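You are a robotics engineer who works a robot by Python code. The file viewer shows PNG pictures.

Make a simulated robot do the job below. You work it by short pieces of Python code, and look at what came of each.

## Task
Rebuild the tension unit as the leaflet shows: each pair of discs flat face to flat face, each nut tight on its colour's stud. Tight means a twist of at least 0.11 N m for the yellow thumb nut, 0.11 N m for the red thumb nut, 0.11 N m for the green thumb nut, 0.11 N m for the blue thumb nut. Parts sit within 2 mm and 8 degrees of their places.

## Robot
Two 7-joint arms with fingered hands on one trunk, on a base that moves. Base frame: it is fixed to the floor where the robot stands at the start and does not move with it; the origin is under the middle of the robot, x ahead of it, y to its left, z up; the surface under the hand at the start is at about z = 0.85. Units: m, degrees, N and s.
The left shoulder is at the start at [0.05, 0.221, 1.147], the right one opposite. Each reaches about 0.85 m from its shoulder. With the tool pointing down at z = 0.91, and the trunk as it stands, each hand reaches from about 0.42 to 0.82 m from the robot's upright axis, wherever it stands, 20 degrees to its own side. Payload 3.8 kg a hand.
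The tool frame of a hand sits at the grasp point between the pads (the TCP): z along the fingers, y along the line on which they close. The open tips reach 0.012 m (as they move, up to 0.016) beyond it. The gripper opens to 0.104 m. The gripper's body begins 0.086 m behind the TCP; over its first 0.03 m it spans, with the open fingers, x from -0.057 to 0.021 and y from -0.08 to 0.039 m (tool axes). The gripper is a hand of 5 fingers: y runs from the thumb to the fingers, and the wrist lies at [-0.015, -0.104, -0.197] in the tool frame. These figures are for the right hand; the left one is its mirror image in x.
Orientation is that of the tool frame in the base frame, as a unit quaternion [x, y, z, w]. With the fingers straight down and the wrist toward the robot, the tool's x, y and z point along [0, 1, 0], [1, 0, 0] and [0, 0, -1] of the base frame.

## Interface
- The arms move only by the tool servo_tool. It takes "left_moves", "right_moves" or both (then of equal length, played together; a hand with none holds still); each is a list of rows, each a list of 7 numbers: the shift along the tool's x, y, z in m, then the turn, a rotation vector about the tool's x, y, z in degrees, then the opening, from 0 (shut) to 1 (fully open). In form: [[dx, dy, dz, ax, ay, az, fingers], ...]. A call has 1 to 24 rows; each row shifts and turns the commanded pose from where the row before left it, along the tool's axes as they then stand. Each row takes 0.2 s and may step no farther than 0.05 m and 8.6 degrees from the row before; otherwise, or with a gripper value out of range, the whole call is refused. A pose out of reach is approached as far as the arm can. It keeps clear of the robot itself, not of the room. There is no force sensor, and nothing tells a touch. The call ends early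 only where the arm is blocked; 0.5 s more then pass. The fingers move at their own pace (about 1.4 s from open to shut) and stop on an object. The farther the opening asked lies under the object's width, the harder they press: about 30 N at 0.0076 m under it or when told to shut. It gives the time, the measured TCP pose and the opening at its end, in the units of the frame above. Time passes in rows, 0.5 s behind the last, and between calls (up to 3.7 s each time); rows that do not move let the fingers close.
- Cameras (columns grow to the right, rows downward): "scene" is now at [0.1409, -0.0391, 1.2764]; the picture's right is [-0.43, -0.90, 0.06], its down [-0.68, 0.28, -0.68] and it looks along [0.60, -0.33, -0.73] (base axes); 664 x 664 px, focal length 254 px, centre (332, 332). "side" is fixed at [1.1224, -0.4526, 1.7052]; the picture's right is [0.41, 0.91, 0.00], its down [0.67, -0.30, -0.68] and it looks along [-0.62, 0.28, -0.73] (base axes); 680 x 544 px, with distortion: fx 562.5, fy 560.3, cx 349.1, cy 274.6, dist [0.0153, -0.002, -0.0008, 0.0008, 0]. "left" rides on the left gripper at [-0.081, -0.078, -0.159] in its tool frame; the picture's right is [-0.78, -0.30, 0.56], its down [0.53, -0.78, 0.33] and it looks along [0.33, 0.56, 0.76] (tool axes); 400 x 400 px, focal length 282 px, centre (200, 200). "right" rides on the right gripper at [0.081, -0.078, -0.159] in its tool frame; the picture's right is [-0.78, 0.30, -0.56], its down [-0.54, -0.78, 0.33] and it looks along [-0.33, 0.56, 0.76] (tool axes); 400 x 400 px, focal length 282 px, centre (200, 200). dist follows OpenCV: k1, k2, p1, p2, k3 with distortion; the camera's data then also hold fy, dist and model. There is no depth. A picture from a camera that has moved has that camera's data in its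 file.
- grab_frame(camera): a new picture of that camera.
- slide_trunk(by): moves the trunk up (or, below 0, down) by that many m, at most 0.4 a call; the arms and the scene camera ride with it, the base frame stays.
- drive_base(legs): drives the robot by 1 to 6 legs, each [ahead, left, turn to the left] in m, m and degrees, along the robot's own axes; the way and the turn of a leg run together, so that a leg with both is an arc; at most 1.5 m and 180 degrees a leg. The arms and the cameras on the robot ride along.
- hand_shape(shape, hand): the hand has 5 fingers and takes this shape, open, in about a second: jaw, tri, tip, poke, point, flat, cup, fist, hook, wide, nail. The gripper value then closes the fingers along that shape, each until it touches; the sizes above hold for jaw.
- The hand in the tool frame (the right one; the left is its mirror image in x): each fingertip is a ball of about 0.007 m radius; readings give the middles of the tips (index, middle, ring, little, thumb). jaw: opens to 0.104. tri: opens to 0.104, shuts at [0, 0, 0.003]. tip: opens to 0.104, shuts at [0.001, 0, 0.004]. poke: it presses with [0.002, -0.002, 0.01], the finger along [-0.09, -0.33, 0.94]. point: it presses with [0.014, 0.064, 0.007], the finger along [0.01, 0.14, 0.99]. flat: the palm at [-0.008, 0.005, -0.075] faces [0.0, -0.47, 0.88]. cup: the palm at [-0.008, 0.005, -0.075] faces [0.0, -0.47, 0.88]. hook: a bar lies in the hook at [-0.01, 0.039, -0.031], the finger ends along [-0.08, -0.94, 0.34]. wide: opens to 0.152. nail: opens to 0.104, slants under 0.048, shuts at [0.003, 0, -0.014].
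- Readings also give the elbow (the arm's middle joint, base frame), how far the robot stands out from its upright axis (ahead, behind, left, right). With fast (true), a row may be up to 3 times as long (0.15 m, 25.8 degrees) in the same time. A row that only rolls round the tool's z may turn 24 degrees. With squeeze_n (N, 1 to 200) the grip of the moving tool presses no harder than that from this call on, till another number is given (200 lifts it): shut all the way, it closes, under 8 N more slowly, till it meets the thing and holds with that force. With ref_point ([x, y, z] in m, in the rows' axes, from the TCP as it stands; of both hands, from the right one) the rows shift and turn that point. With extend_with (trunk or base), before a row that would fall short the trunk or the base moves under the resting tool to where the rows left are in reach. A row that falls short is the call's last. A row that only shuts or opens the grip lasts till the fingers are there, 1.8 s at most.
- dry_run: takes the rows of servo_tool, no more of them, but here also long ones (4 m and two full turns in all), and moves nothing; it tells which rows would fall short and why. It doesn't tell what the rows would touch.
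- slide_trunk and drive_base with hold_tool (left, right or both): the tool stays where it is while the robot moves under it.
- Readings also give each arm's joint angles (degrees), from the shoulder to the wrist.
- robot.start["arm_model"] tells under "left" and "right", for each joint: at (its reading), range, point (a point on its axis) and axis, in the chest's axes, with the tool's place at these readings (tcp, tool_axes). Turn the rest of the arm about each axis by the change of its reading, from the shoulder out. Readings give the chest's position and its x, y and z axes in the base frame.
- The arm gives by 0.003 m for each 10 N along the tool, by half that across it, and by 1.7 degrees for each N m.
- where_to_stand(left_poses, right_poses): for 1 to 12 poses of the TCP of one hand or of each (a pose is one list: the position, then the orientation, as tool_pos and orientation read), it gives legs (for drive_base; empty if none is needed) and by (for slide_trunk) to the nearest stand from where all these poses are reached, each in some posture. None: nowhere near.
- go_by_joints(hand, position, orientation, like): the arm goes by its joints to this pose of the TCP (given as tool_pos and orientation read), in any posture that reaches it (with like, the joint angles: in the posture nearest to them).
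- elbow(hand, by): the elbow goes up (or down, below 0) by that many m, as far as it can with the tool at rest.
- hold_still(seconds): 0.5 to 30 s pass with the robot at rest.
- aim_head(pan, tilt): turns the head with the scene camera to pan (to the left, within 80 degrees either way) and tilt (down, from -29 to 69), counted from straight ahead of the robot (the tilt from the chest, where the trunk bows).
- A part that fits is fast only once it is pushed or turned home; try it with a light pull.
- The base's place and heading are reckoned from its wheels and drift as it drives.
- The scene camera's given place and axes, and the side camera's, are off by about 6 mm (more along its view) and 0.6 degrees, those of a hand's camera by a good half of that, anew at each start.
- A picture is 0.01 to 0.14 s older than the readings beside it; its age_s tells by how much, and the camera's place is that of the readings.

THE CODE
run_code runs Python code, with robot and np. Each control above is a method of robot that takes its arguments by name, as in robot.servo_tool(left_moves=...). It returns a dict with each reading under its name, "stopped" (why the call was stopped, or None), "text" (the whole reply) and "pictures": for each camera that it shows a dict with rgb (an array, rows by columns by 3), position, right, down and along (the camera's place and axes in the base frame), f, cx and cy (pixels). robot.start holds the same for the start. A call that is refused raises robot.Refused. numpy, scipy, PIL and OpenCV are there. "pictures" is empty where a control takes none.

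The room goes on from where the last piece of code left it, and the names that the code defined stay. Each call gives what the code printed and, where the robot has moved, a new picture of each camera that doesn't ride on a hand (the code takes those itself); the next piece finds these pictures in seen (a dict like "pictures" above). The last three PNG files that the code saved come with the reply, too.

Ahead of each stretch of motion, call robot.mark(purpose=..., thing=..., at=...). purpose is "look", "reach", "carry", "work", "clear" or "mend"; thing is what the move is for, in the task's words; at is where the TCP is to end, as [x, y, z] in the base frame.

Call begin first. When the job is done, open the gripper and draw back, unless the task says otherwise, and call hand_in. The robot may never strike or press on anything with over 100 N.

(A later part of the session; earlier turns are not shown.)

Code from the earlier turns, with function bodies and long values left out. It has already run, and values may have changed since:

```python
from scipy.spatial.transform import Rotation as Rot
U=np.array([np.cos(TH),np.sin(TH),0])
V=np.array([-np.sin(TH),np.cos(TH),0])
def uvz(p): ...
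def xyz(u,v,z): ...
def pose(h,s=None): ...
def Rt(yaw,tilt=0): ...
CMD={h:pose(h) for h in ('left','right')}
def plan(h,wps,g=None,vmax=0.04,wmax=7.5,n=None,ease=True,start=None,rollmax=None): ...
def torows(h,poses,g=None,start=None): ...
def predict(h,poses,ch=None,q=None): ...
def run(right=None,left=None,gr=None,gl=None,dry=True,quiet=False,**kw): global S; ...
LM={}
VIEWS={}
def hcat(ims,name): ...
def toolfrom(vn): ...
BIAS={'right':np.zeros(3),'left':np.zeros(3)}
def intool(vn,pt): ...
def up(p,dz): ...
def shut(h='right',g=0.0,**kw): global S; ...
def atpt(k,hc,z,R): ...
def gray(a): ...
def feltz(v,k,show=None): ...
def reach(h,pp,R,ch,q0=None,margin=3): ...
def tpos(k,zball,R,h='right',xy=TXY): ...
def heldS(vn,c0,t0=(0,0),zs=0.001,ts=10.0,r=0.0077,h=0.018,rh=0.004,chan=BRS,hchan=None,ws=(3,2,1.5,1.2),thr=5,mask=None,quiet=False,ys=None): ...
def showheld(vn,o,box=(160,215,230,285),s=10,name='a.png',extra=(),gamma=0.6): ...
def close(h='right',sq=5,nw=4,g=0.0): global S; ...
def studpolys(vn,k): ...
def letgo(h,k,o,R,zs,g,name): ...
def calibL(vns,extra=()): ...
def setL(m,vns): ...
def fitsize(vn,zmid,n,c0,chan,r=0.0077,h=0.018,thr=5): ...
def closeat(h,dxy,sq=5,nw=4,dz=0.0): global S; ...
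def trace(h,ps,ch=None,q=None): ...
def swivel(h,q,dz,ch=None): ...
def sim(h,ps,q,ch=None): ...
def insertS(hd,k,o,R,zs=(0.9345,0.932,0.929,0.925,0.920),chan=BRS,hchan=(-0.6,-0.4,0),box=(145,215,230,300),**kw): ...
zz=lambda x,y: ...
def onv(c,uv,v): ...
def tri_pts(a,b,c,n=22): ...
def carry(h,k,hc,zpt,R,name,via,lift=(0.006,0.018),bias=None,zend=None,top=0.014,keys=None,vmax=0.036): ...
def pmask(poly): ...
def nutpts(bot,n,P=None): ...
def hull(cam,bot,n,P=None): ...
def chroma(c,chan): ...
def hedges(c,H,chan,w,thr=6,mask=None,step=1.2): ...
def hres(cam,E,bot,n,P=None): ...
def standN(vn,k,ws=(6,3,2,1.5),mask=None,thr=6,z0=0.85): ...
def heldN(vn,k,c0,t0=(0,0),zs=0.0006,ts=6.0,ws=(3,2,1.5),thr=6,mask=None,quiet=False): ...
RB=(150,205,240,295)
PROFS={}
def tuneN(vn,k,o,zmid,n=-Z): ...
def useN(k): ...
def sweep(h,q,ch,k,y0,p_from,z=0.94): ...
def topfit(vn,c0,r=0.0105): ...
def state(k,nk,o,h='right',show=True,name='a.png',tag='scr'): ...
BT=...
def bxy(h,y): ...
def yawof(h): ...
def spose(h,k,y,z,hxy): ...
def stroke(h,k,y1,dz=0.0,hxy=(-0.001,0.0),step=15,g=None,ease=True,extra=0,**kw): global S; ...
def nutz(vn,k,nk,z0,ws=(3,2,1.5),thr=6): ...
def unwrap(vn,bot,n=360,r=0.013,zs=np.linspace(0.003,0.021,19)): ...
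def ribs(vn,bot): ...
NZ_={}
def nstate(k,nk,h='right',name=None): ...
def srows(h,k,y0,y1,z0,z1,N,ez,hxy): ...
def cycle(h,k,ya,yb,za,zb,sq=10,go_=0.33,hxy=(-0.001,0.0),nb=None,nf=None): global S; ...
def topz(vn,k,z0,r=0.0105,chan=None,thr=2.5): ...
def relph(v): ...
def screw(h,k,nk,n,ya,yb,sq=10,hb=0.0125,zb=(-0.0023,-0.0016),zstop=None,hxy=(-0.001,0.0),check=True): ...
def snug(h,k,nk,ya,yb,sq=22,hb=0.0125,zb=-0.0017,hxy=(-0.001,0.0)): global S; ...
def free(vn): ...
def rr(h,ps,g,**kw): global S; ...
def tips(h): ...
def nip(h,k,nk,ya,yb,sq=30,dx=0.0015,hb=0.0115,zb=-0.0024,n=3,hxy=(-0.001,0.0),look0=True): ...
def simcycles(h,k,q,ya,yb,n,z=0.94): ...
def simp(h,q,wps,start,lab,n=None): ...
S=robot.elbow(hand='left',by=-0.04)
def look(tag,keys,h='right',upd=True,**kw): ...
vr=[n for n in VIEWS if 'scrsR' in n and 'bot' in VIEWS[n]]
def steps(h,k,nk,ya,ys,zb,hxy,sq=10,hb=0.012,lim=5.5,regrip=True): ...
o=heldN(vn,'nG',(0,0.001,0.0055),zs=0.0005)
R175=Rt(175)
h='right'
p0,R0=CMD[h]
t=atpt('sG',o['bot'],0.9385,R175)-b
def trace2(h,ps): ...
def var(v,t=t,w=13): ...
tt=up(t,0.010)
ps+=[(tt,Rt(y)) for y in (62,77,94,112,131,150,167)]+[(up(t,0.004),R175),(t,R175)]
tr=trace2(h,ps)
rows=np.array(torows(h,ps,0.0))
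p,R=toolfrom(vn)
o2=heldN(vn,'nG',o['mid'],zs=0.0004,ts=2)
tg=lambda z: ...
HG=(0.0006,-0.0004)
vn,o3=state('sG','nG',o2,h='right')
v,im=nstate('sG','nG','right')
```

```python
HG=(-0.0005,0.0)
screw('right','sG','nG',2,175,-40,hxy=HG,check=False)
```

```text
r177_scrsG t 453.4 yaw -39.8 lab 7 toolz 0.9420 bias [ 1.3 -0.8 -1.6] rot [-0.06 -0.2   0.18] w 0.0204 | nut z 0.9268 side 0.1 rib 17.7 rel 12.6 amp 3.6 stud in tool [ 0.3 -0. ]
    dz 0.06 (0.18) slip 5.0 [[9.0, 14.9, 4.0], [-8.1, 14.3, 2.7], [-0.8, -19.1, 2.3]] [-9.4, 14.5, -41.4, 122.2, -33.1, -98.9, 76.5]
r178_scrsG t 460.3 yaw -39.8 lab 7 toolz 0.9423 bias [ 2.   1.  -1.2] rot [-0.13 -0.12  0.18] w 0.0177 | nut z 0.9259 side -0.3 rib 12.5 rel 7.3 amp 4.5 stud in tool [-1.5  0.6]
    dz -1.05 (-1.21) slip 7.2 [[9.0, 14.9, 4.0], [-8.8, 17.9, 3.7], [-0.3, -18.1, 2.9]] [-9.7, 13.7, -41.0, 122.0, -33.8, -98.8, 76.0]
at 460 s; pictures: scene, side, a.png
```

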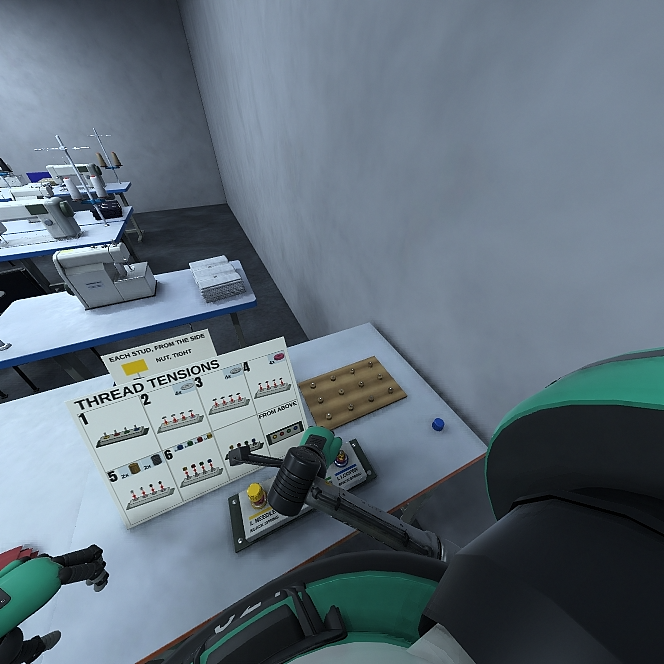

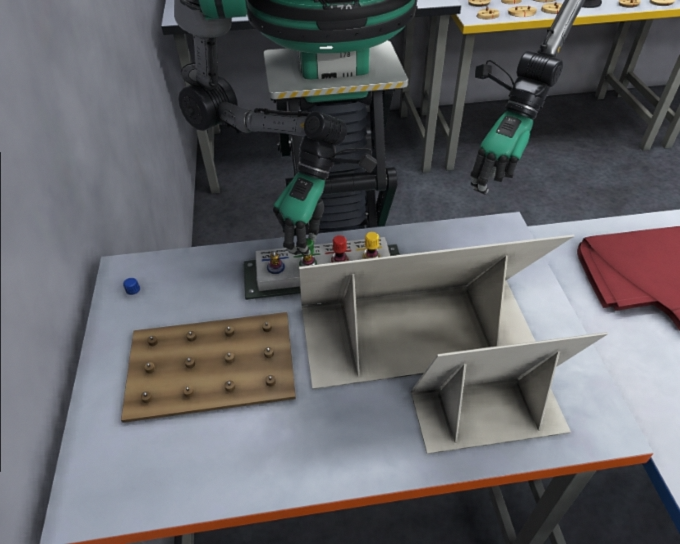

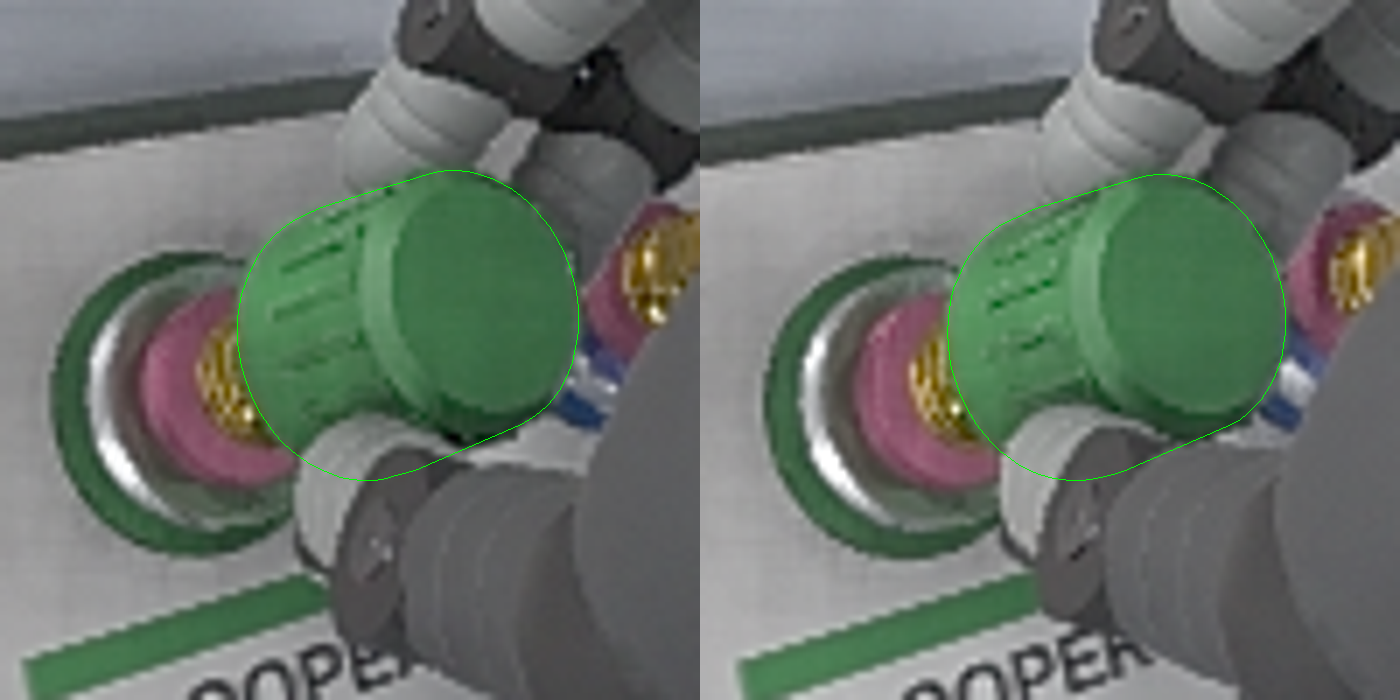

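```python
screw('right','sG','nG',3,175,-40,hxy=HG,check=False,zstop=0.9240)
print(topz([n for n in VIEWS if 'scrsG' in n][-1],'sG',NZ_['sG']+0.0232))
```

```text
r179_scrsG t 467.3 yaw -40.0 lab 7 toolz 0.9417 bias [ 1.   0.7 -0.9] rot [-0.01 -0.19  0.01] w 0.0185 | nut z 0.9252 side -0.2 rib 2.3 rel 19.8 amp 4.3 stud in tool [-0.7  1.2]
    dz -0.66 (-0.67) slip 2.5 [[8.4, 17.0, 3.9], [-9.1, 16.0, 3.0], [-0.9, -17.6, 2.9]] [-11.1, 12.5, -39.8, 122.2, -34.8, -97.6, 74.8]
r180_scrsG t 474.4 yaw -38.7 lab 7 toolz 0.9406 bias [ 1.6 -0.4 -1.3] rot [ 0.06 -0.29  1.27] w 0.0171 | nut z 0.9245 side -0.3 rib 14.2 rel 7.9 amp 4.0 stud in tool [-0.3  0. ]
    dz -0.75 (-0.75) slip 0.6 [[8.4, 15.7, 4.9], [-8.8, 14.6, 2.9], [0.5, -18.7, 3.3]] [-10.1, 13.9, -40.7, 122.0, -33.6, -98.2, 76.3]
r181_scrsG t 481.5 yaw -39.5 lab 7 toolz 0.9402 bias [ 1.4 -0.  -1. ] rot [-0.04 -0.25  0.48] w 0.0204 | nut z 0.9242 side -0.2 rib 6.4 rel 0.9 amp 4.6 stud in tool [-0.4  0.4]
    dz -0.29 (-0.24) slip 5.5 [[9.3, 14.7, 4.0], [-9.8, 15.7, 2.5], [0.9, -17.2, 2.2]] [-10.6, 13.0, -40.3, 121.8, -34.5, -97.9, 75.8]
(array([946.95,  -0.06]), 59, np.float64(0.25))
at 481 s; pictures: scene, side, a.png
```

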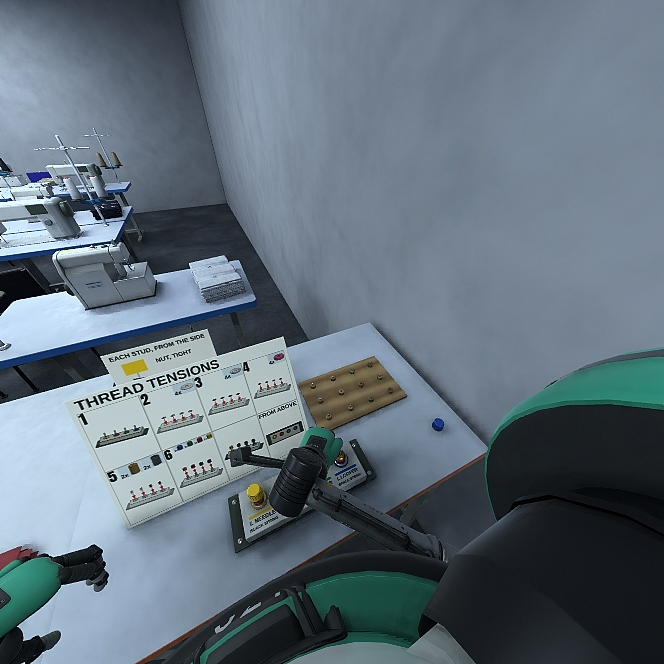

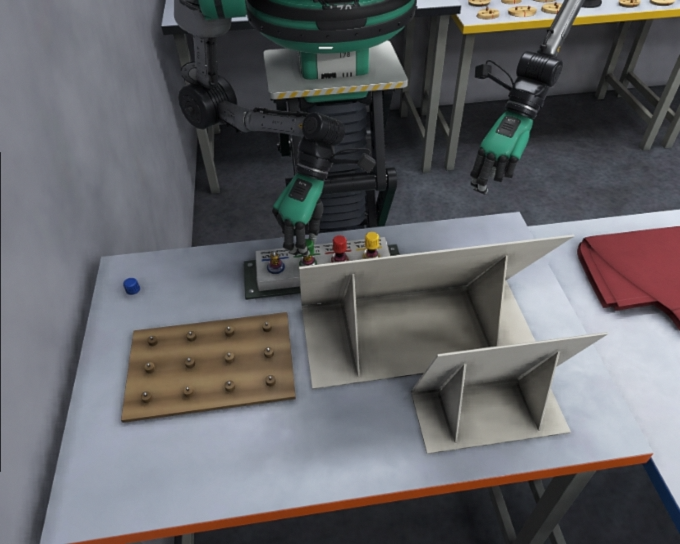

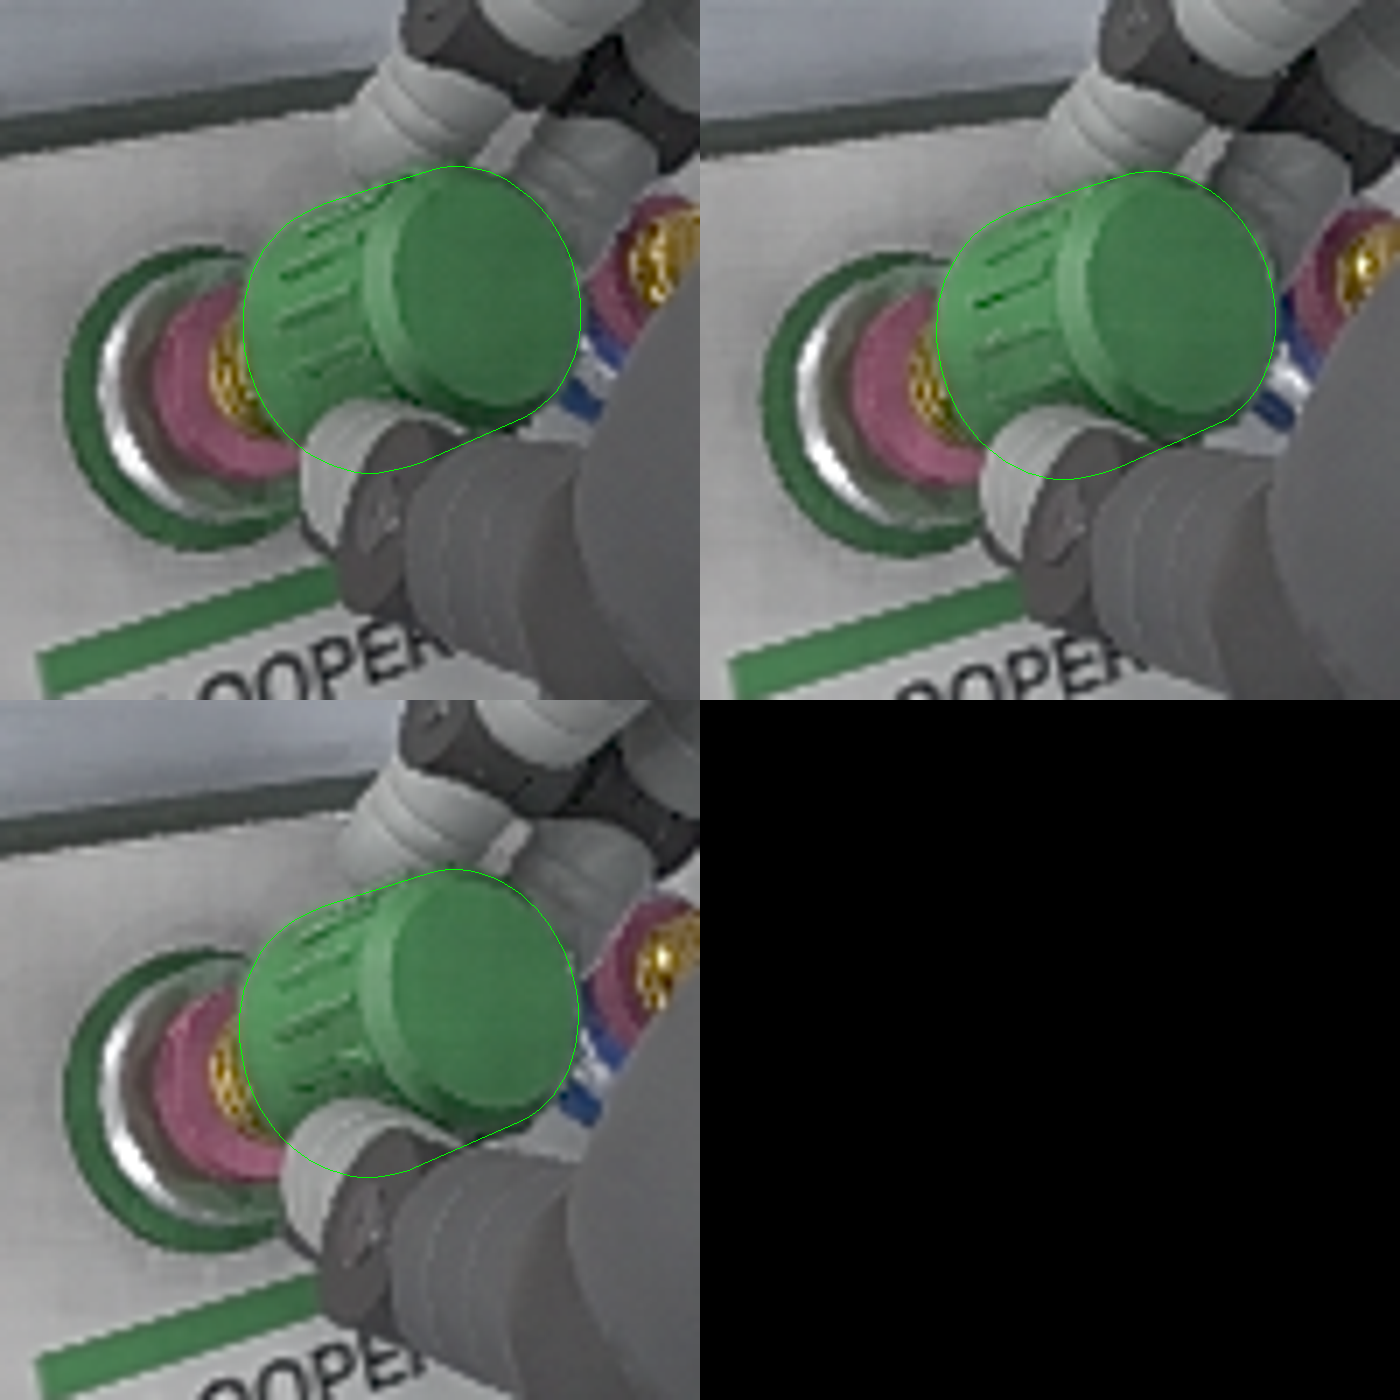

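```python
def steps(h,k,nk,ya,ys,zb,hxy,sq=10,hb=0.012,lim=8,regrip=True):
    ims=[]
    if regrip:
        zc=NZ_[k]+hb+0.0035-zb;y0=yawof(h);nb=int(np.ceil(abs(ya-y0)/21.6))
        ps=[CMD[h]]+srows(h,k,y0,ya,CMD[h][0][2],zc,nb,0.17,hxy);q,e,cl=predict(h,ps);assert cl[0]>0.015 and e<0.002
        rr(h,ps+[ps[-1]],[0.33]*(nb+1)+[0.0],squeeze_n=sq)
    v,im=nstate(k,nk,h);ph0=relph(v);ims.append(im);print('   ',topz(v,k,NZ_[k]+0.0232)[0],tips(h),S[h+'_joint angles'])
    for y in ys:
        stroke(h,k,y,dz=-0.0001,hxy=hxy,extra=1)
        v,im=nstate(k,nk,h);ph=relph(v);sl=(ph-ph0+5)%22.5-5;ph0=ph;ims.append(im);t=tips(h)
        sx=intool(v,np.r_[LM[k]['c'][:2],0.935])[0]-hxy[0]
        print('   slip %.1f sx %.1f'%(sl,sx*1e3),topz(v,k,NZ_[k]+0.0232)[0],t,free(v)[:2])
        if abs(sl)>lim or abs(t[2][0])>2.3 or abs(sx)>0.003: break
    hcat([i.resize((400,400)) for i in ims],'a.png')
steps('right','sG','nG',175,(74,18,-40),-0.0018,HG)
```

```text
r182_scrsG t 486.2 yaw 174.9 lab 6 toolz 0.9392 bias [ 0.  -2.4 -2.3] rot [-0.13 -0.03 -0.05] w 0.021 | nut z 0.9239 side 0.3 rib 6.6 rel 11.7 amp 1.4 stud in tool [-2.  -1.3]
    [946.79   0.13] [[9.0, 14.0, 4.0], [-8.7, 15.9, 4.0], [-0.5, -20.5, 2.9]] [46.2, 32.0, -71.5, 90.7, 85.6, -102.1, -118.2]
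r183_scrsG t 488.5 yaw 73.7 lab 14 toolz 0.9388 bias [-0.2  0.2 -2.6] rot [-0.04  0.02 -0.26] w 0.0196 | nut z 0.9237 side 0.1 rib 16.5 rel 10.3 amp 2.8 stud in tool [-1.8 -0.4]
   slip -1.4 sx -1.3 [946.58   0.21] [[9.0, 14.0, 4.0], [-8.7, 15.9, 4.0], [-0.1, -19.1, 2.7]] (array([-0. ,  0.2,  2.7]), array([ 0.03,  0.37, -0.27]))
r184_scrsG t 490.0 yaw 18.4 lab 12 toolz 0.9393 bias [ 0.3  0.3 -1.9] rot [ 0.07 -0.11  0.39] w 0.0188 | nut z 0.9234 side -0.1 rib 6.5 rel 10.6 amp 3.6 stud in tool [-1.4  0.7]
   slip 0.3 sx -0.9 [946.22   0.12] [[10.0, 14.0, 4.5], [-9.0, 17.4, 4.6], [0.0, -17.9, 2.5]] (array([0.2, 0.5, 1.9]), array([ 0.07, -0.06,  0.4 ]))
r185_scrsG t 491.3 yaw -39.1 lab 7 toolz 0.9394 bias [ 1.9  0.3 -1.8] rot [-0.04 -0.08  0.89] w 0.0186 | nut z 0.9235 side -0.4 rib 21.2 rel 15.3 amp 4.5 stud in tool [-0.9  0.2]
   slip 4.7 sx -0.4 [946.6  -0.3] [[10.0, 14.0, 4.5], [-10.3, 15.2, 3.9], [0.0, -17.9, 2.5]] (array([1.6, 1.2, 1.9]), array([-0.19, -0.05,  0.99]))
at 491 s; pictures: scene, side, a.png
```

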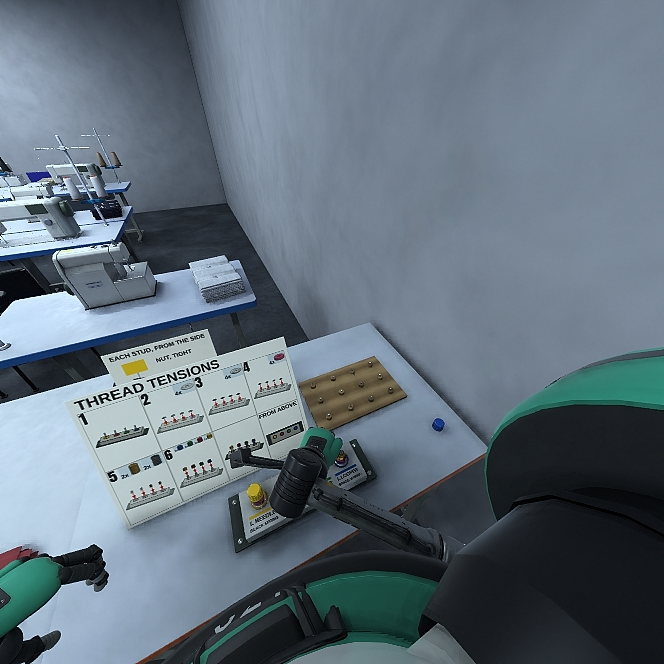

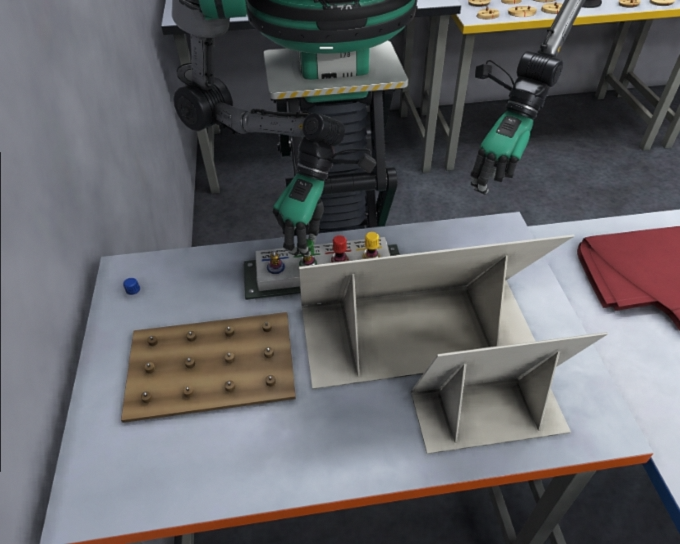

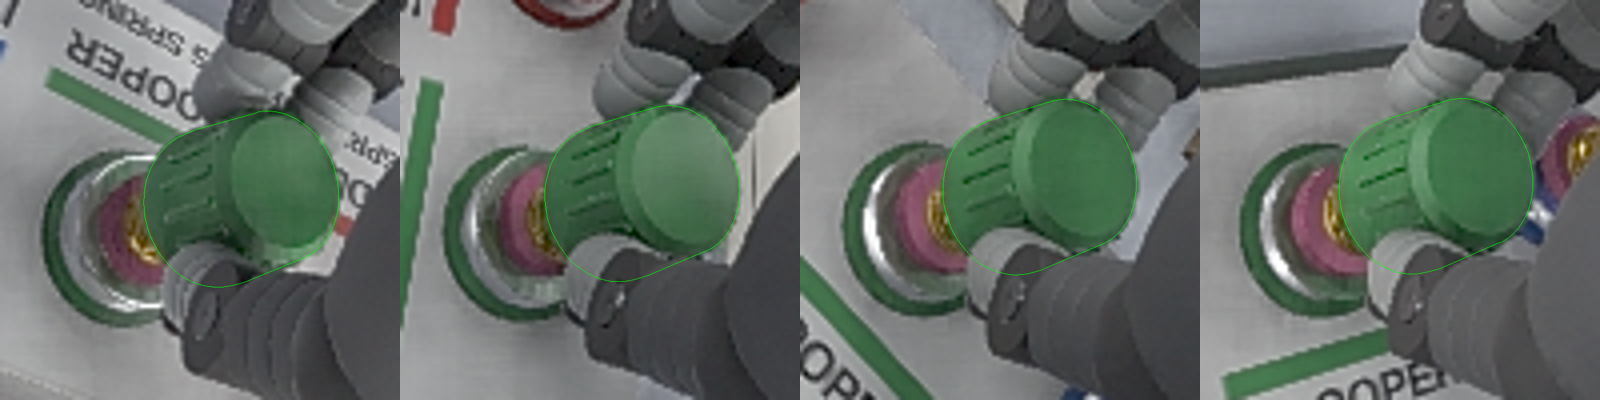

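```python
steps('right','sG','nG',110,(76,42,8,-26),-0.0022,(0.0,0.0),lim=7)
```

```text
r186_scrsG t 495.3 yaw 109.7 lab 15 toolz 0.9392 bias [-0.7 -1.2 -1.9] rot [ 0.02 -0.08 -0.26] w 0.0203 | nut z 0.9233 side 0.2 rib 21.2 rel 1.5 amp 2.3 stud in tool [-1.6 -0.2]
    [946.16   0.27] [[8.3, 14.9, 3.7], [-8.0, 17.2, 4.6], [-0.4, -19.1, 3.3]] [31.5, 50.6, -60.1, 107.3, 86.5, -65.8, -69.7]
r187_scrsG t 496.6 yaw 75.9 lab 14 toolz 0.9389 bias [-1.3 -0.1 -2.2] rot [ 0.13 -0.14 -0.08] w 0.0197 | nut z 0.9236 side 0.0 rib 19.4 rel 11.0 amp 3.4 stud in tool [-2.2  0.1]
   slip 9.5 sx -2.2 [946.47   0.22] [[8.8, 13.0, 3.9], [-8.6, 16.0, 4.3], [-2.6, -18.4, 2.0]] (array([ 0.8, -0.4,  2.5]), array([ 0.3 ,  0.16, -0.06]))
at 497 s; pictures: scene, side, a.png
```

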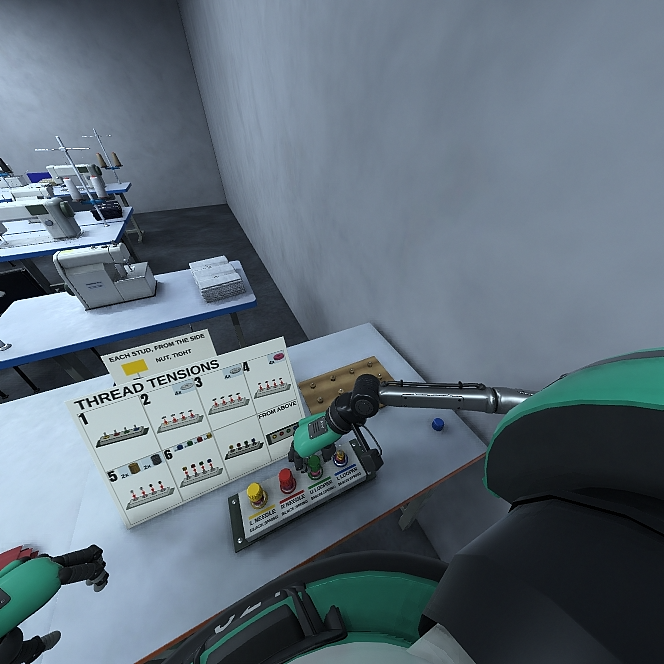

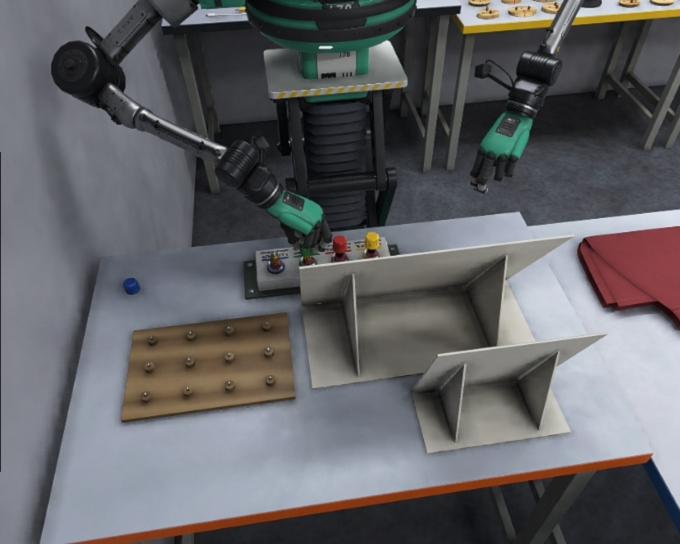

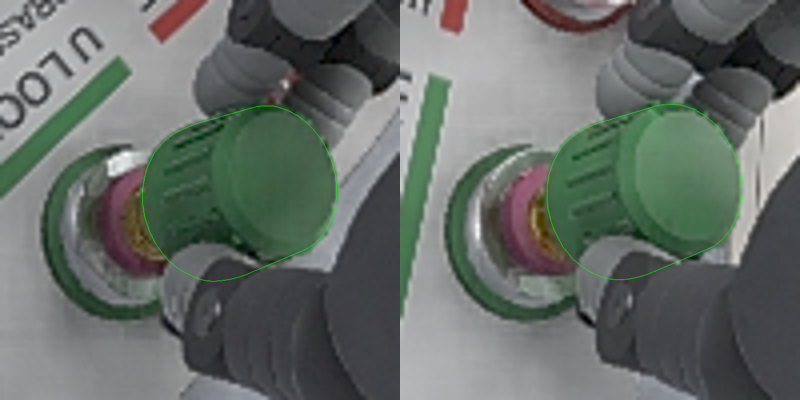

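```python
robot.mark(purpose='work',thing='tighten the green thumb nut',at=[float(x) for x in np.round(np.r_[LM['sG']['c'][:2],0.938],3)])
NZ_['sG']=0.9234
BT['right']=[(-40,1.6,0.0),(20,0.4,0.1),(75,-0.3,0.0),(110,-0.3,-1.0),(175,0.8,-1.6),(200,1.0,-1.5)]
ia,ib=nip('right','sG','nG',72,48,sq=25,dx=-0.003,zb=-0.0023,hxy=(-0.001,0.0))
hcat([ia,ib],'a.png')
```

```text
r188_scrsG t 498.9 yaw 72.2 lab 14 toolz 0.9392 bias [ 0.4 -1.1 -1.5] rot [ 0.02 -0.19  0.17] w 0.0206 | nut z 0.9233 side 0.0 rib 20.9 rel 16.3 amp 3.4 stud in tool [0.  0.8]
     [[9.1, 17.0, 3.9], [-9.1, 15.9, 3.1], [0.8, -17.0, 1.7]]
r189_scrsG t 500.0 yaw 48.2 lab 14 toolz 0.9389 bias [-2.1  0.6 -1.8] rot [ 0.08 -0.17  0.21] w 0.0167 | nut z 0.9233 side 0.0 rib 15.0 rel 11.8 amp 3.7 stud in tool [-0.  1.]
     [[10.8, 15.6, 4.1], [-6.9, 16.3, 3.5], [-4.3, -16.4, 1.9]] (array([ 1.9, -0.9,  2. ]), array([ 0.15, -0.  ,  0.23])) read [ 2.6 -0.5  1.6]
at 500 s; pictures: scene, side, a.png
```

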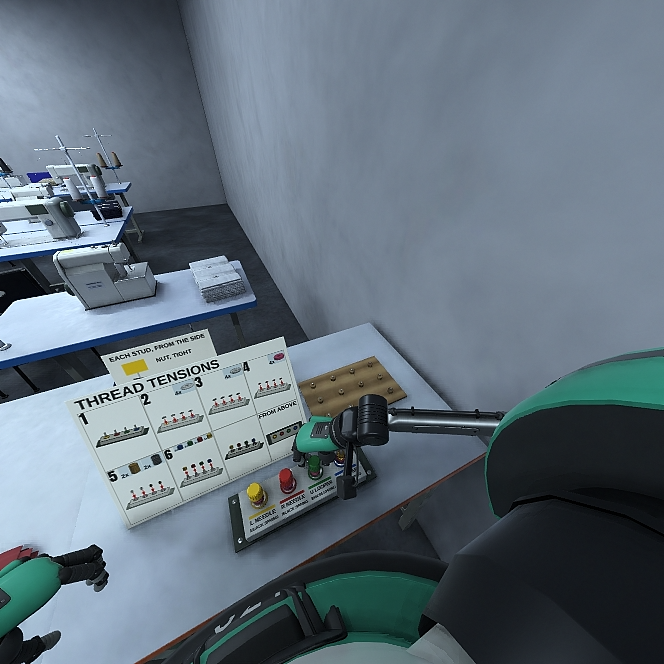

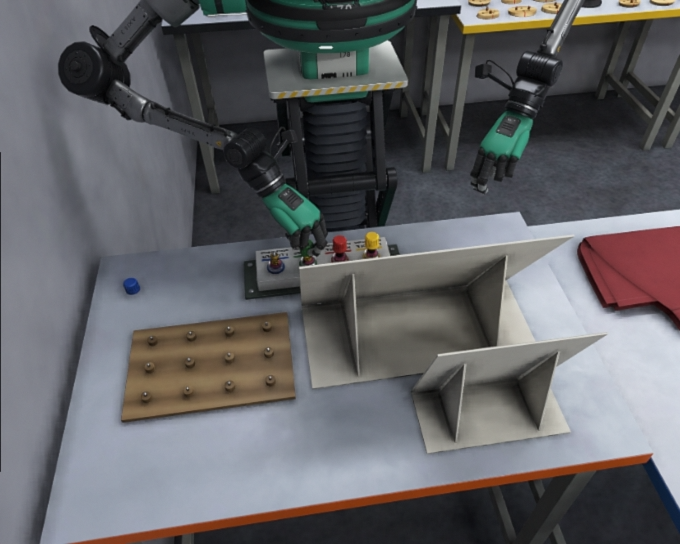

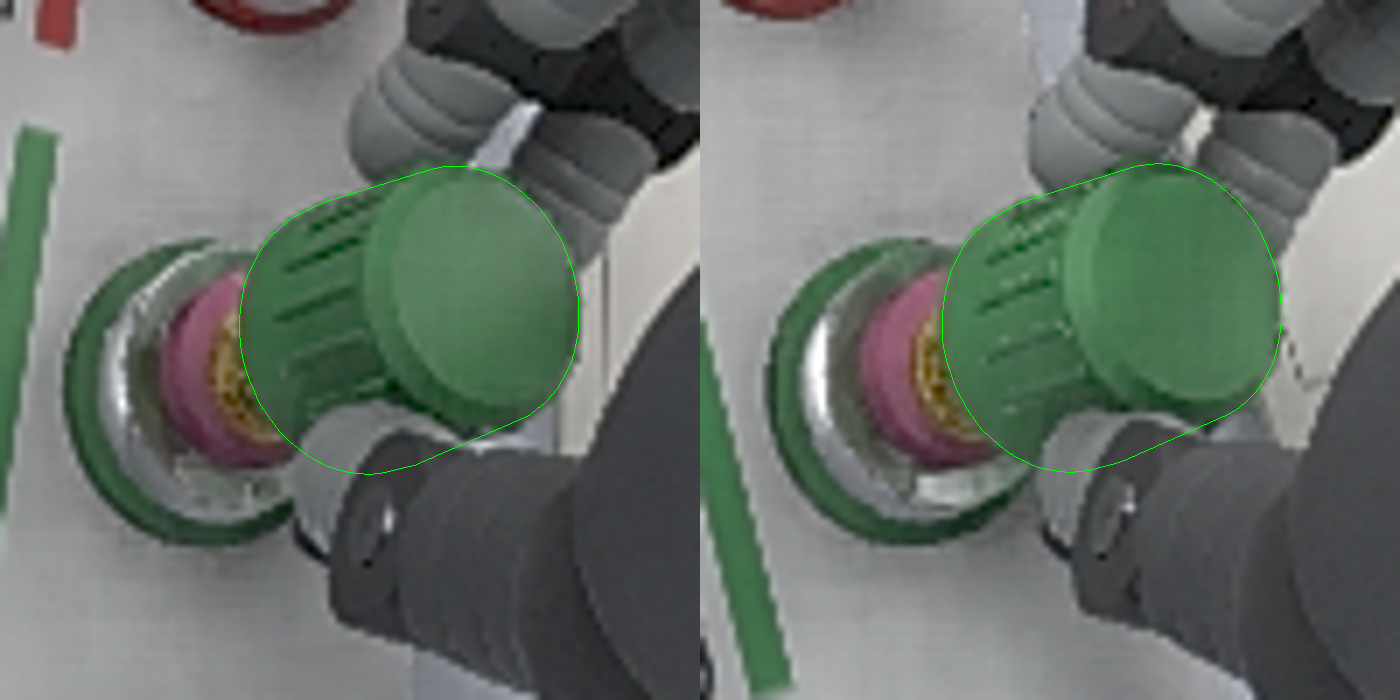

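```python
shut('right',0.33)
v1,i1=nstate('sG','nG','right');print(free(v1))
ia,ib=nip('right','sG','nG',48,20,sq=25,dx=-0.003,zb=-0.002,hxy=(-0.001,0.0),n=4)
hcat([i.resize((550,550)) for i in (i1,ia,ib)],'a.png')
```

```text
t 501.5 w 0.0342 [0.0089, 0.0239, 0.0041] [-0.0076, 0.0241, 0.0041] [0.0002, -0.0252, 0.0025] None
r190_scrsG t 501.5 yaw 47.9 lab 14 toolz 0.9384 bias [-0.3 -1.4 -2.3] rot [-0.15 -0.19 -0.05] w 0.0342 | nut z 0.9236 side 0.1 rib 15.5 rel 12.6 amp 3.1 stud in tool [2.7 1.3]
(array([-0.7, -1.2,  2.3]), array([-0.19, -0.14, -0.07]), 14, ['sB'])
r191_scrsG t 503.2 yaw 48.0 lab 14 toolz 0.9380 bias [-0.5 -0.8 -2.5] rot [-0.16 -0.2  -0.03] w 0.0198 | nut z 0.9233 side 0.1 rib 15.1 rel 12.2 amp 3.5 stud in tool [-0.8  1. ]
     [[8.0, 16.5, 4.0], [-8.9, 15.6, 4.7], [-0.4, -17.3, 3.1]]
r192_scrsG t 504.4 yaw 21.3 lab 12 toolz 0.9385 bias [-1.9  2.9 -2. ] rot [ 0.04 -0.12  1.28] w 0.0167 | nut z 0.9231 side -0.1 rib 5.8 rel 7.0 amp 3.5 stud in tool [-1.4  1.2]
     [[9.7, 14.3, 2.8], [-7.2, 17.4, 4.2], [-3.5, -17.8, 1.7]] (array([ 3.2, -0.8,  2.1]), array([ 0.15, -0.09,  1.33])) read [ 3.9 -2.1  2.9]
at 504 s; pictures: scene, side, a.png
```

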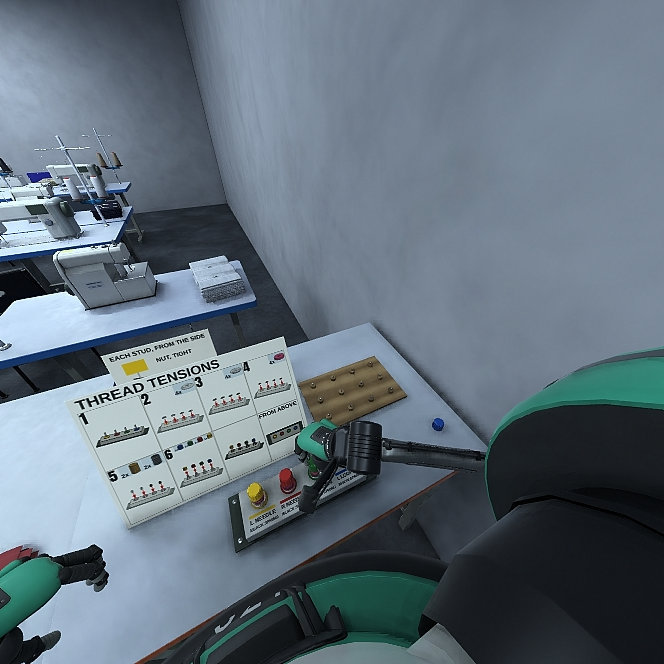

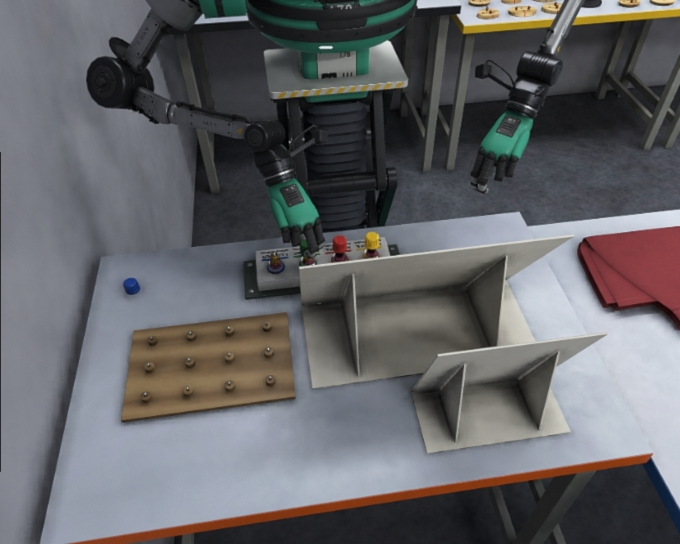

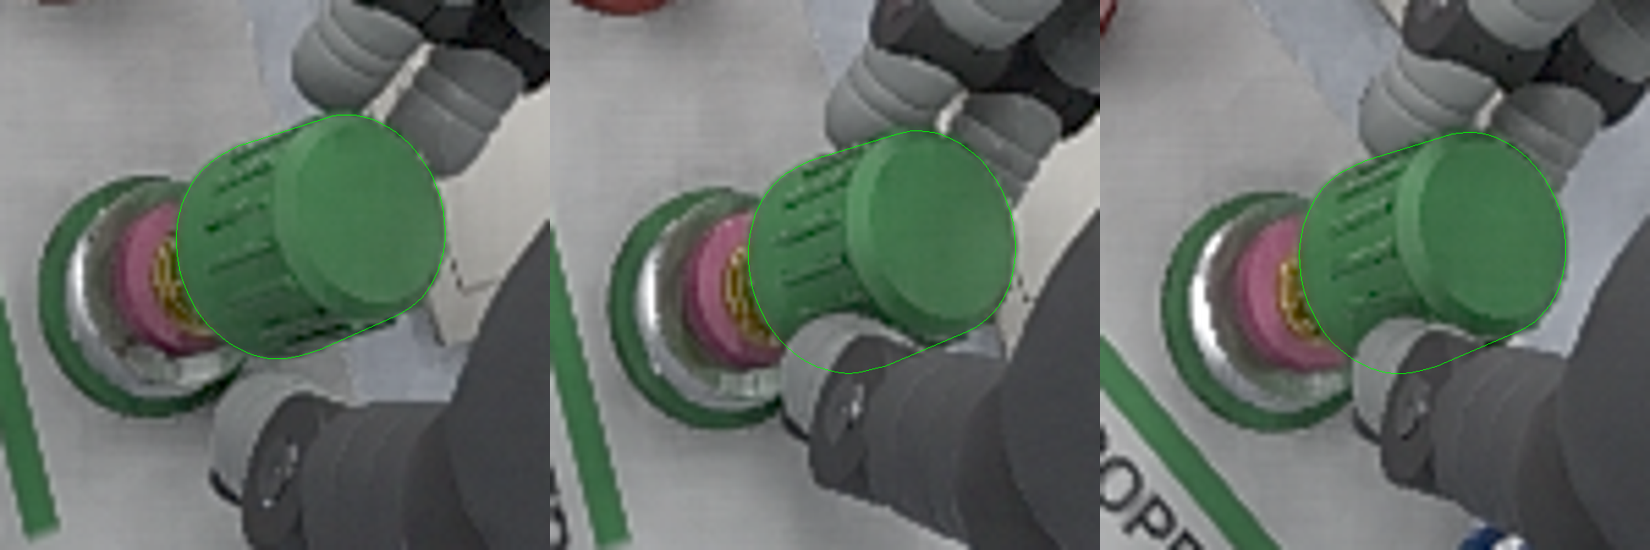

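```python
S=robot.hold_still(seconds=0.5)
v1,i1=nstate('sG','nG','right');print(free(v1),tips('right'));i1.save('a.png')
for n in ['r188_scrsG','r189_scrsG','r190_scrsG','r191_scrsG','r192_scrsG',v1]:
    Sx=VIEWS[n]['S'];print(n,VIEWS[n]['c'].get('age_s'),Rot.from_matrix(pose('right',Sx)[1]@VIEWS[n]['cmd'][1].T).as_rotvec(degrees=True).round(2))
```

```text
r193_scrsG t 504.9 yaw 20.3 lab 12 toolz 0.9386 bias [-1.6  2.6 -2. ] rot [-0.03 -0.17  0.3 ] w 0.0165 | nut z 0.9232 side -0.1 rib 5.0 rel 7.2 amp 3.7 stud in tool [-1.   1.1]
(array([ 3. , -0.8,  1.9]), array([-0.06, -0.34,  0.32]), 12, ['sB']) [[9.7, 14.3, 2.8], [-6.4, 16.9, 4.3], [-1.5, -17.8, 1.5]]
r188_scrsG 0.13 [ 0.01 -0.36  0.2 ]
r189_scrsG 0.127 [ 0.19 -0.37 -0.09]
r190_scrsG 0.122 [-0.22 -0.4  -0.09]
r191_scrsG 0.116 [-0.22 -0.4  -0.09]
r192_scrsG 0.112 [ 0.09 -0.24  0.24]
r193_scrsG 0.12 [ 0.01 -0.32  0.24]
at 505 s; pictures: scene, side, a.png
```

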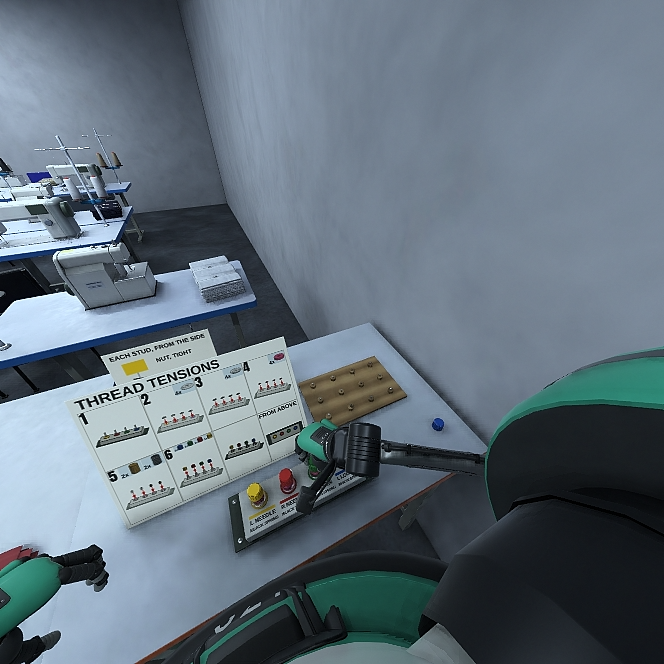

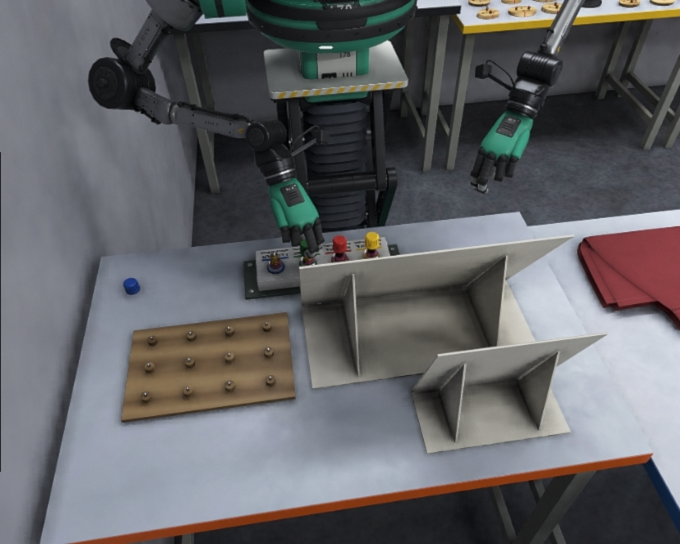

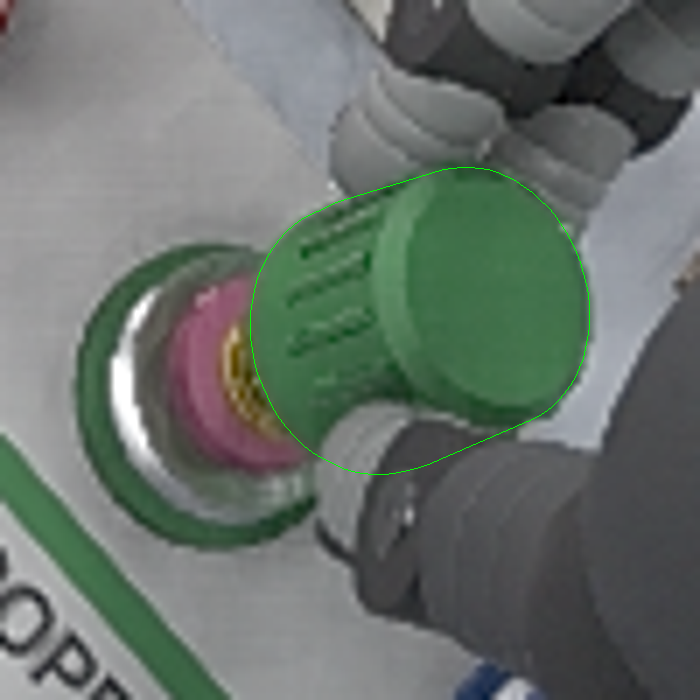

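```python
def rec(n,h):
    v=VIEWS[n];p,R=toolfrom(n);cp,cR=v['cmd'];yaw=np.degrees(np.arctan2(cR[:,1]@V,cR[:,1]@U))
    print(n,'t',v['S']['time_s'],'yaw %.0f'%yaw,'rib %.1f amp %.1f'%ribs(n,v['bot']),'rotz %.2f'%Rot.from_matrix(R@cR.T).as_rotvec(degrees=True)[2],'dev',(cR.T@(p-cp)*1e3).round(1),'w',v['S'][h+'_gripper_width'],'thumb',np.round(np.array(v['S'][h+'_fingertips'])[4]*1e3,1))
for n in vr[-13:]: rec(n,'right')
for n in [n for n in VIEWS if 'scrsY' in n and 'bot' in VIEWS[n]][-9:]: rec(n,'left')
for n in [n for n in VIEWS if 'scrsG' in n and 'bot' in VIEWS[n]][-10:]: rec(n,'right')
```

```text
r128_scrsR t 333.7 yaw -28 rib 17.6 amp 4.1 rotz 0.23 dev [0.3 0.9 2.1] w 0.0409 thumb [  0.2 -27.6   3.9]
r129_scrsR t 336.0 yaw 20 rib 17.4 amp 4.6 rotz -0.08 dev [-0.6  0.5  2.5] w 0.0191 thumb [  1.1 -17.    3. ]
r130_scrsR t 337.1 yaw 2 rib 16.5 amp 4.9 rotz 0.05 dev [0.6 1.5 2.7] w 0.0148 thumb [ -3.  -18.    2.3]
r131_scrsR t 338.2 yaw -14 rib 8.4 amp 4.7 rotz 0.20 dev [-2.5  0.9  2.7] w 0.0147 thumb [ -2.1 -16.3   1.8]
r132_scrsR t 339.2 yaw -27 rib 19.2 amp 4.7 rotz 0.29 dev [0.5 0.9 2.6] w 0.0147 thumb [ -0.5 -16.3   2.1]
r133_scrsR t 340.3 yaw -40 rib 21.3 amp 4.0 rotz -0.01 dev [-3.7  2.8  2.4] w 0.0135 thumb [ -2.9 -17.5   2. ]
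r134_scrsR t 340.3 yaw -40 rib 21.5 amp 4.2 rotz -0.01 dev [-3.7  2.8  2.4] w 0.0135 thumb [ -2.9 -17.5   2. ]
r135_scrsR t 344.0 yaw 25 rib 21.3 amp 4.6 rotz -0.09 dev [-0.4  0.   2.6] w 0.0164 thumb [  0.  -17.5   2.3]
r136_scrsR t 345.4 yaw -7 rib 19.1 amp 5.1 rotz 0.27 dev [0.8 1.  2.9] w 0.0131 thumb [ -9.3 -15.8   1.9]
r137_scrsR t 347.1 yaw -7 rib 20.0 amp 5.1 rotz 0.09 dev [0.3 1.1 2.3] w 0.0412 thumb [ -0.2 -29.5   2.8]
r138_scrsR t 349.4 yaw 17 rib 21.4 amp 5.4 rotz -0.12 dev [-1.   1.7  2.8] w 0.0172 thumb [  0.9 -18.5   2.2]
r139_scrsR t 350.7 yaw -7 rib 19.2 amp 4.8 rotz 0.47 dev [3.2 1.8 2.4] w 0.0144 thumb [ -6.5 -17.5   2.5]
r140_scrsR t 352.4 yaw -7 rib 20.2 amp 4.2 rotz -0.08 dev [0.4 1.4 1.5] w 0.0417 thumb [ -0.6 -29.5   2.8]
l161_scrsY t 414.5 yaw 165 rib 8.6 amp 8.3 rotz 0.27 dev [-0.2 -1.2 -2.7] w 0.0176 thumb [ -1.1 -17.9   2.9]
l162_scrsY t 419.6 yaw 20 rib 10.5 amp 3.1 rotz -0.03 dev [-0.7  1.9 -1.9] w 0.0214 thumb [  0.  -21.2   1.6]
l163_scrsY t 421.2 yaw -36 rib 5.5 amp 2.4 rotz 0.11 dev [ 0.9  1.2 -2.7] w 0.0192 thumb [  0.5 -20.3   2.6]
l164_scrsY t 421.2 yaw -36 rib 5.3 amp 2.3 rotz 0.11 dev [ 0.9  1.2 -2.7] w 0.0192 thumb [  0.5 -20.3   2.6]
l165_scrsY t 422.8 yaw -92 rib 4.1 amp 2.1 rotz 0.38 dev [ 7.6 -0.2 -3.3] w 0.0145 thumb [  3.5 -15.    2. ]
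l166_scrsY t 424.3 yaw -92 rib 3.0 amp 2.8 rotz 0.13 dev [ 0.7 -1.4 -2.9] w 0.04 thumb [ -0.2 -26.8   2.7]
l167_scrsY t 426.6 yaw -82 rib 3.4 amp 1.6 rotz -0.03 dev [ 1.3 -1.4 -2.5] w 0.0182 thumb [  0.3 -17.9   1.7]
l168_scrsY t 427.9 yaw -106 rib 0.5 amp 2.9 rotz 0.63 dev [ 6.  -1.8 -2.6] w 0.0178 thumb [ -5.9 -16.1   1.9]
l169_scrsY t 429.9 yaw -106 rib 2.2 amp 2.9 rotz 0.17 dev [ 1.2 -2.2 -3.2] w 0.0414 thumb [ -0.3 -29.5   3.8]
r184_scrsG t 490.0 yaw 18 rib 6.5 amp 3.6 rotz 0.39 dev [0.2 0.4 1.9] w 0.0188 thumb [  0.  -17.9   2.5]
r185_scrsG t 491.3 yaw -40 rib 21.2 amp 4.5 rotz 0.89 dev [1.4 1.3 1.8] w 0.0186 thumb [  0.  -17.9   2.5]
r186_scrsG t 495.3 yaw 110 rib 21.2 amp 2.3 rotz -0.26 dev [ 1.1 -0.9  1.9] w 0.0203 thumb [ -0.4 -19.1   3.3]
r187_scrsG t 496.6 yaw 76 rib 19.4 amp 3.4 rotz -0.08 dev [ 1.2 -0.4  2.2] w 0.0197 thumb [ -2.6 -18.4   2. ]
r188_scrsG t 498.9 yaw 72 rib 20.9 amp 3.4 rotz 0.17 dev [-0.7 -0.9  1.5] w 0.0206 thumb [  0.8 -17.    1.7]
r189_scrsG t 500.0 yaw 48 rib 15.0 amp 3.7 rotz 0.21 dev [ 2.  -1.   1.8] w 0.0167 thumb [ -4.3 -16.4   1.9]
r190_scrsG t 501.5 yaw 48 rib 15.5 amp 3.1 rotz -0.05 dev [-0.7 -1.2  2.3] w 0.0342 thumb [  0.2 -25.2   2.5]
r191_scrsG t 503.2 yaw 48 rib 15.1 amp 3.5 rotz -0.03 dev [-0.2 -0.9  2.5] w 0.0198 thumb [ -0.4 -17.3   3.1]
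r192_scrsG t 504.4 yaw 20 rib 5.8 amp 3.5 rotz 1.28 dev [ 3.3 -0.8  2. ] w 0.0167 thumb [ -3.5 -17.8   1.7]
r193_scrsG t 504.9 yaw 20 rib 5.0 amp 3.7 rotz 0.30 dev [ 3.  -0.7  2. ] w 0.0165 thumb [ -1.5 -17.8   1.5]
at 505 s; pictures: none, as the robot has not moved
```

```python
shut('right',0.33)
v1,i1=nstate('sG','nG','right');print(free(v1))
ia,ib=nip('right','sG','nG',20,-6,sq=25,dx=-0.003,zb=-0.002,hxy=(-0.001,0.0),n=4)
hcat([i.resize((550,550)) for i in (i1,ia,ib)],'a.png')
```

```text
t 506.4 w 0.0351 [0.0089, 0.0236, 0.004] [-0.0086, 0.0239, 0.0045] [0.0003, -0.0259, 0.0031] None
r194_scrsG t 506.4 yaw 20.1 lab 11 toolz 0.9391 bias [ 0.2 -1.  -1.5] rot [-0.14 -0.07  0.12] w 0.0351 | nut z 0.9233 side 0.0 rib 5.9 rel 8.3 amp 4.2 stud in tool [3.  0.5]
(array([-0.9, -0.1,  1.5]), array([-0.26, -0.03,  0.1 ]), 11, [])
r195_scrsG t 507.7 yaw 20.1 lab 11 toolz 0.9389 bias [ 0.2 -0.2 -1.5] rot [-0.16 -0.07  0.14] w 0.021 | nut z 0.9234 side -0.1 rib 6.5 rel 8.9 amp 3.8 stud in tool [-0.8  0.3]
     [[9.2, 14.7, 4.1], [-8.6, 16.9, 2.8], [1.4, -17.3, 1.8]]
r196_scrsG t 509.2 yaw -5.6 lab 11 toolz 0.9383 bias [ 0.1  4.2 -2. ] rot [ 0.11 -0.14  0.38] w 0.0172 | nut z 0.9228 side -0.2 rib 18.3 rel 1.4 amp 4.9 stud in tool [-2.1  1.2]
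     [[10.0, 14.0, 3.9], [-10.0, 16.3, 2.8], [-3.3, -15.4, 1.9]] (array([ 4.2, -0.4,  1.8]), array([ 0.24, -0.18,  0.43])) read [ 4.2 -1.1  0.6]
at 509 s; pictures: scene, side, a.png
```

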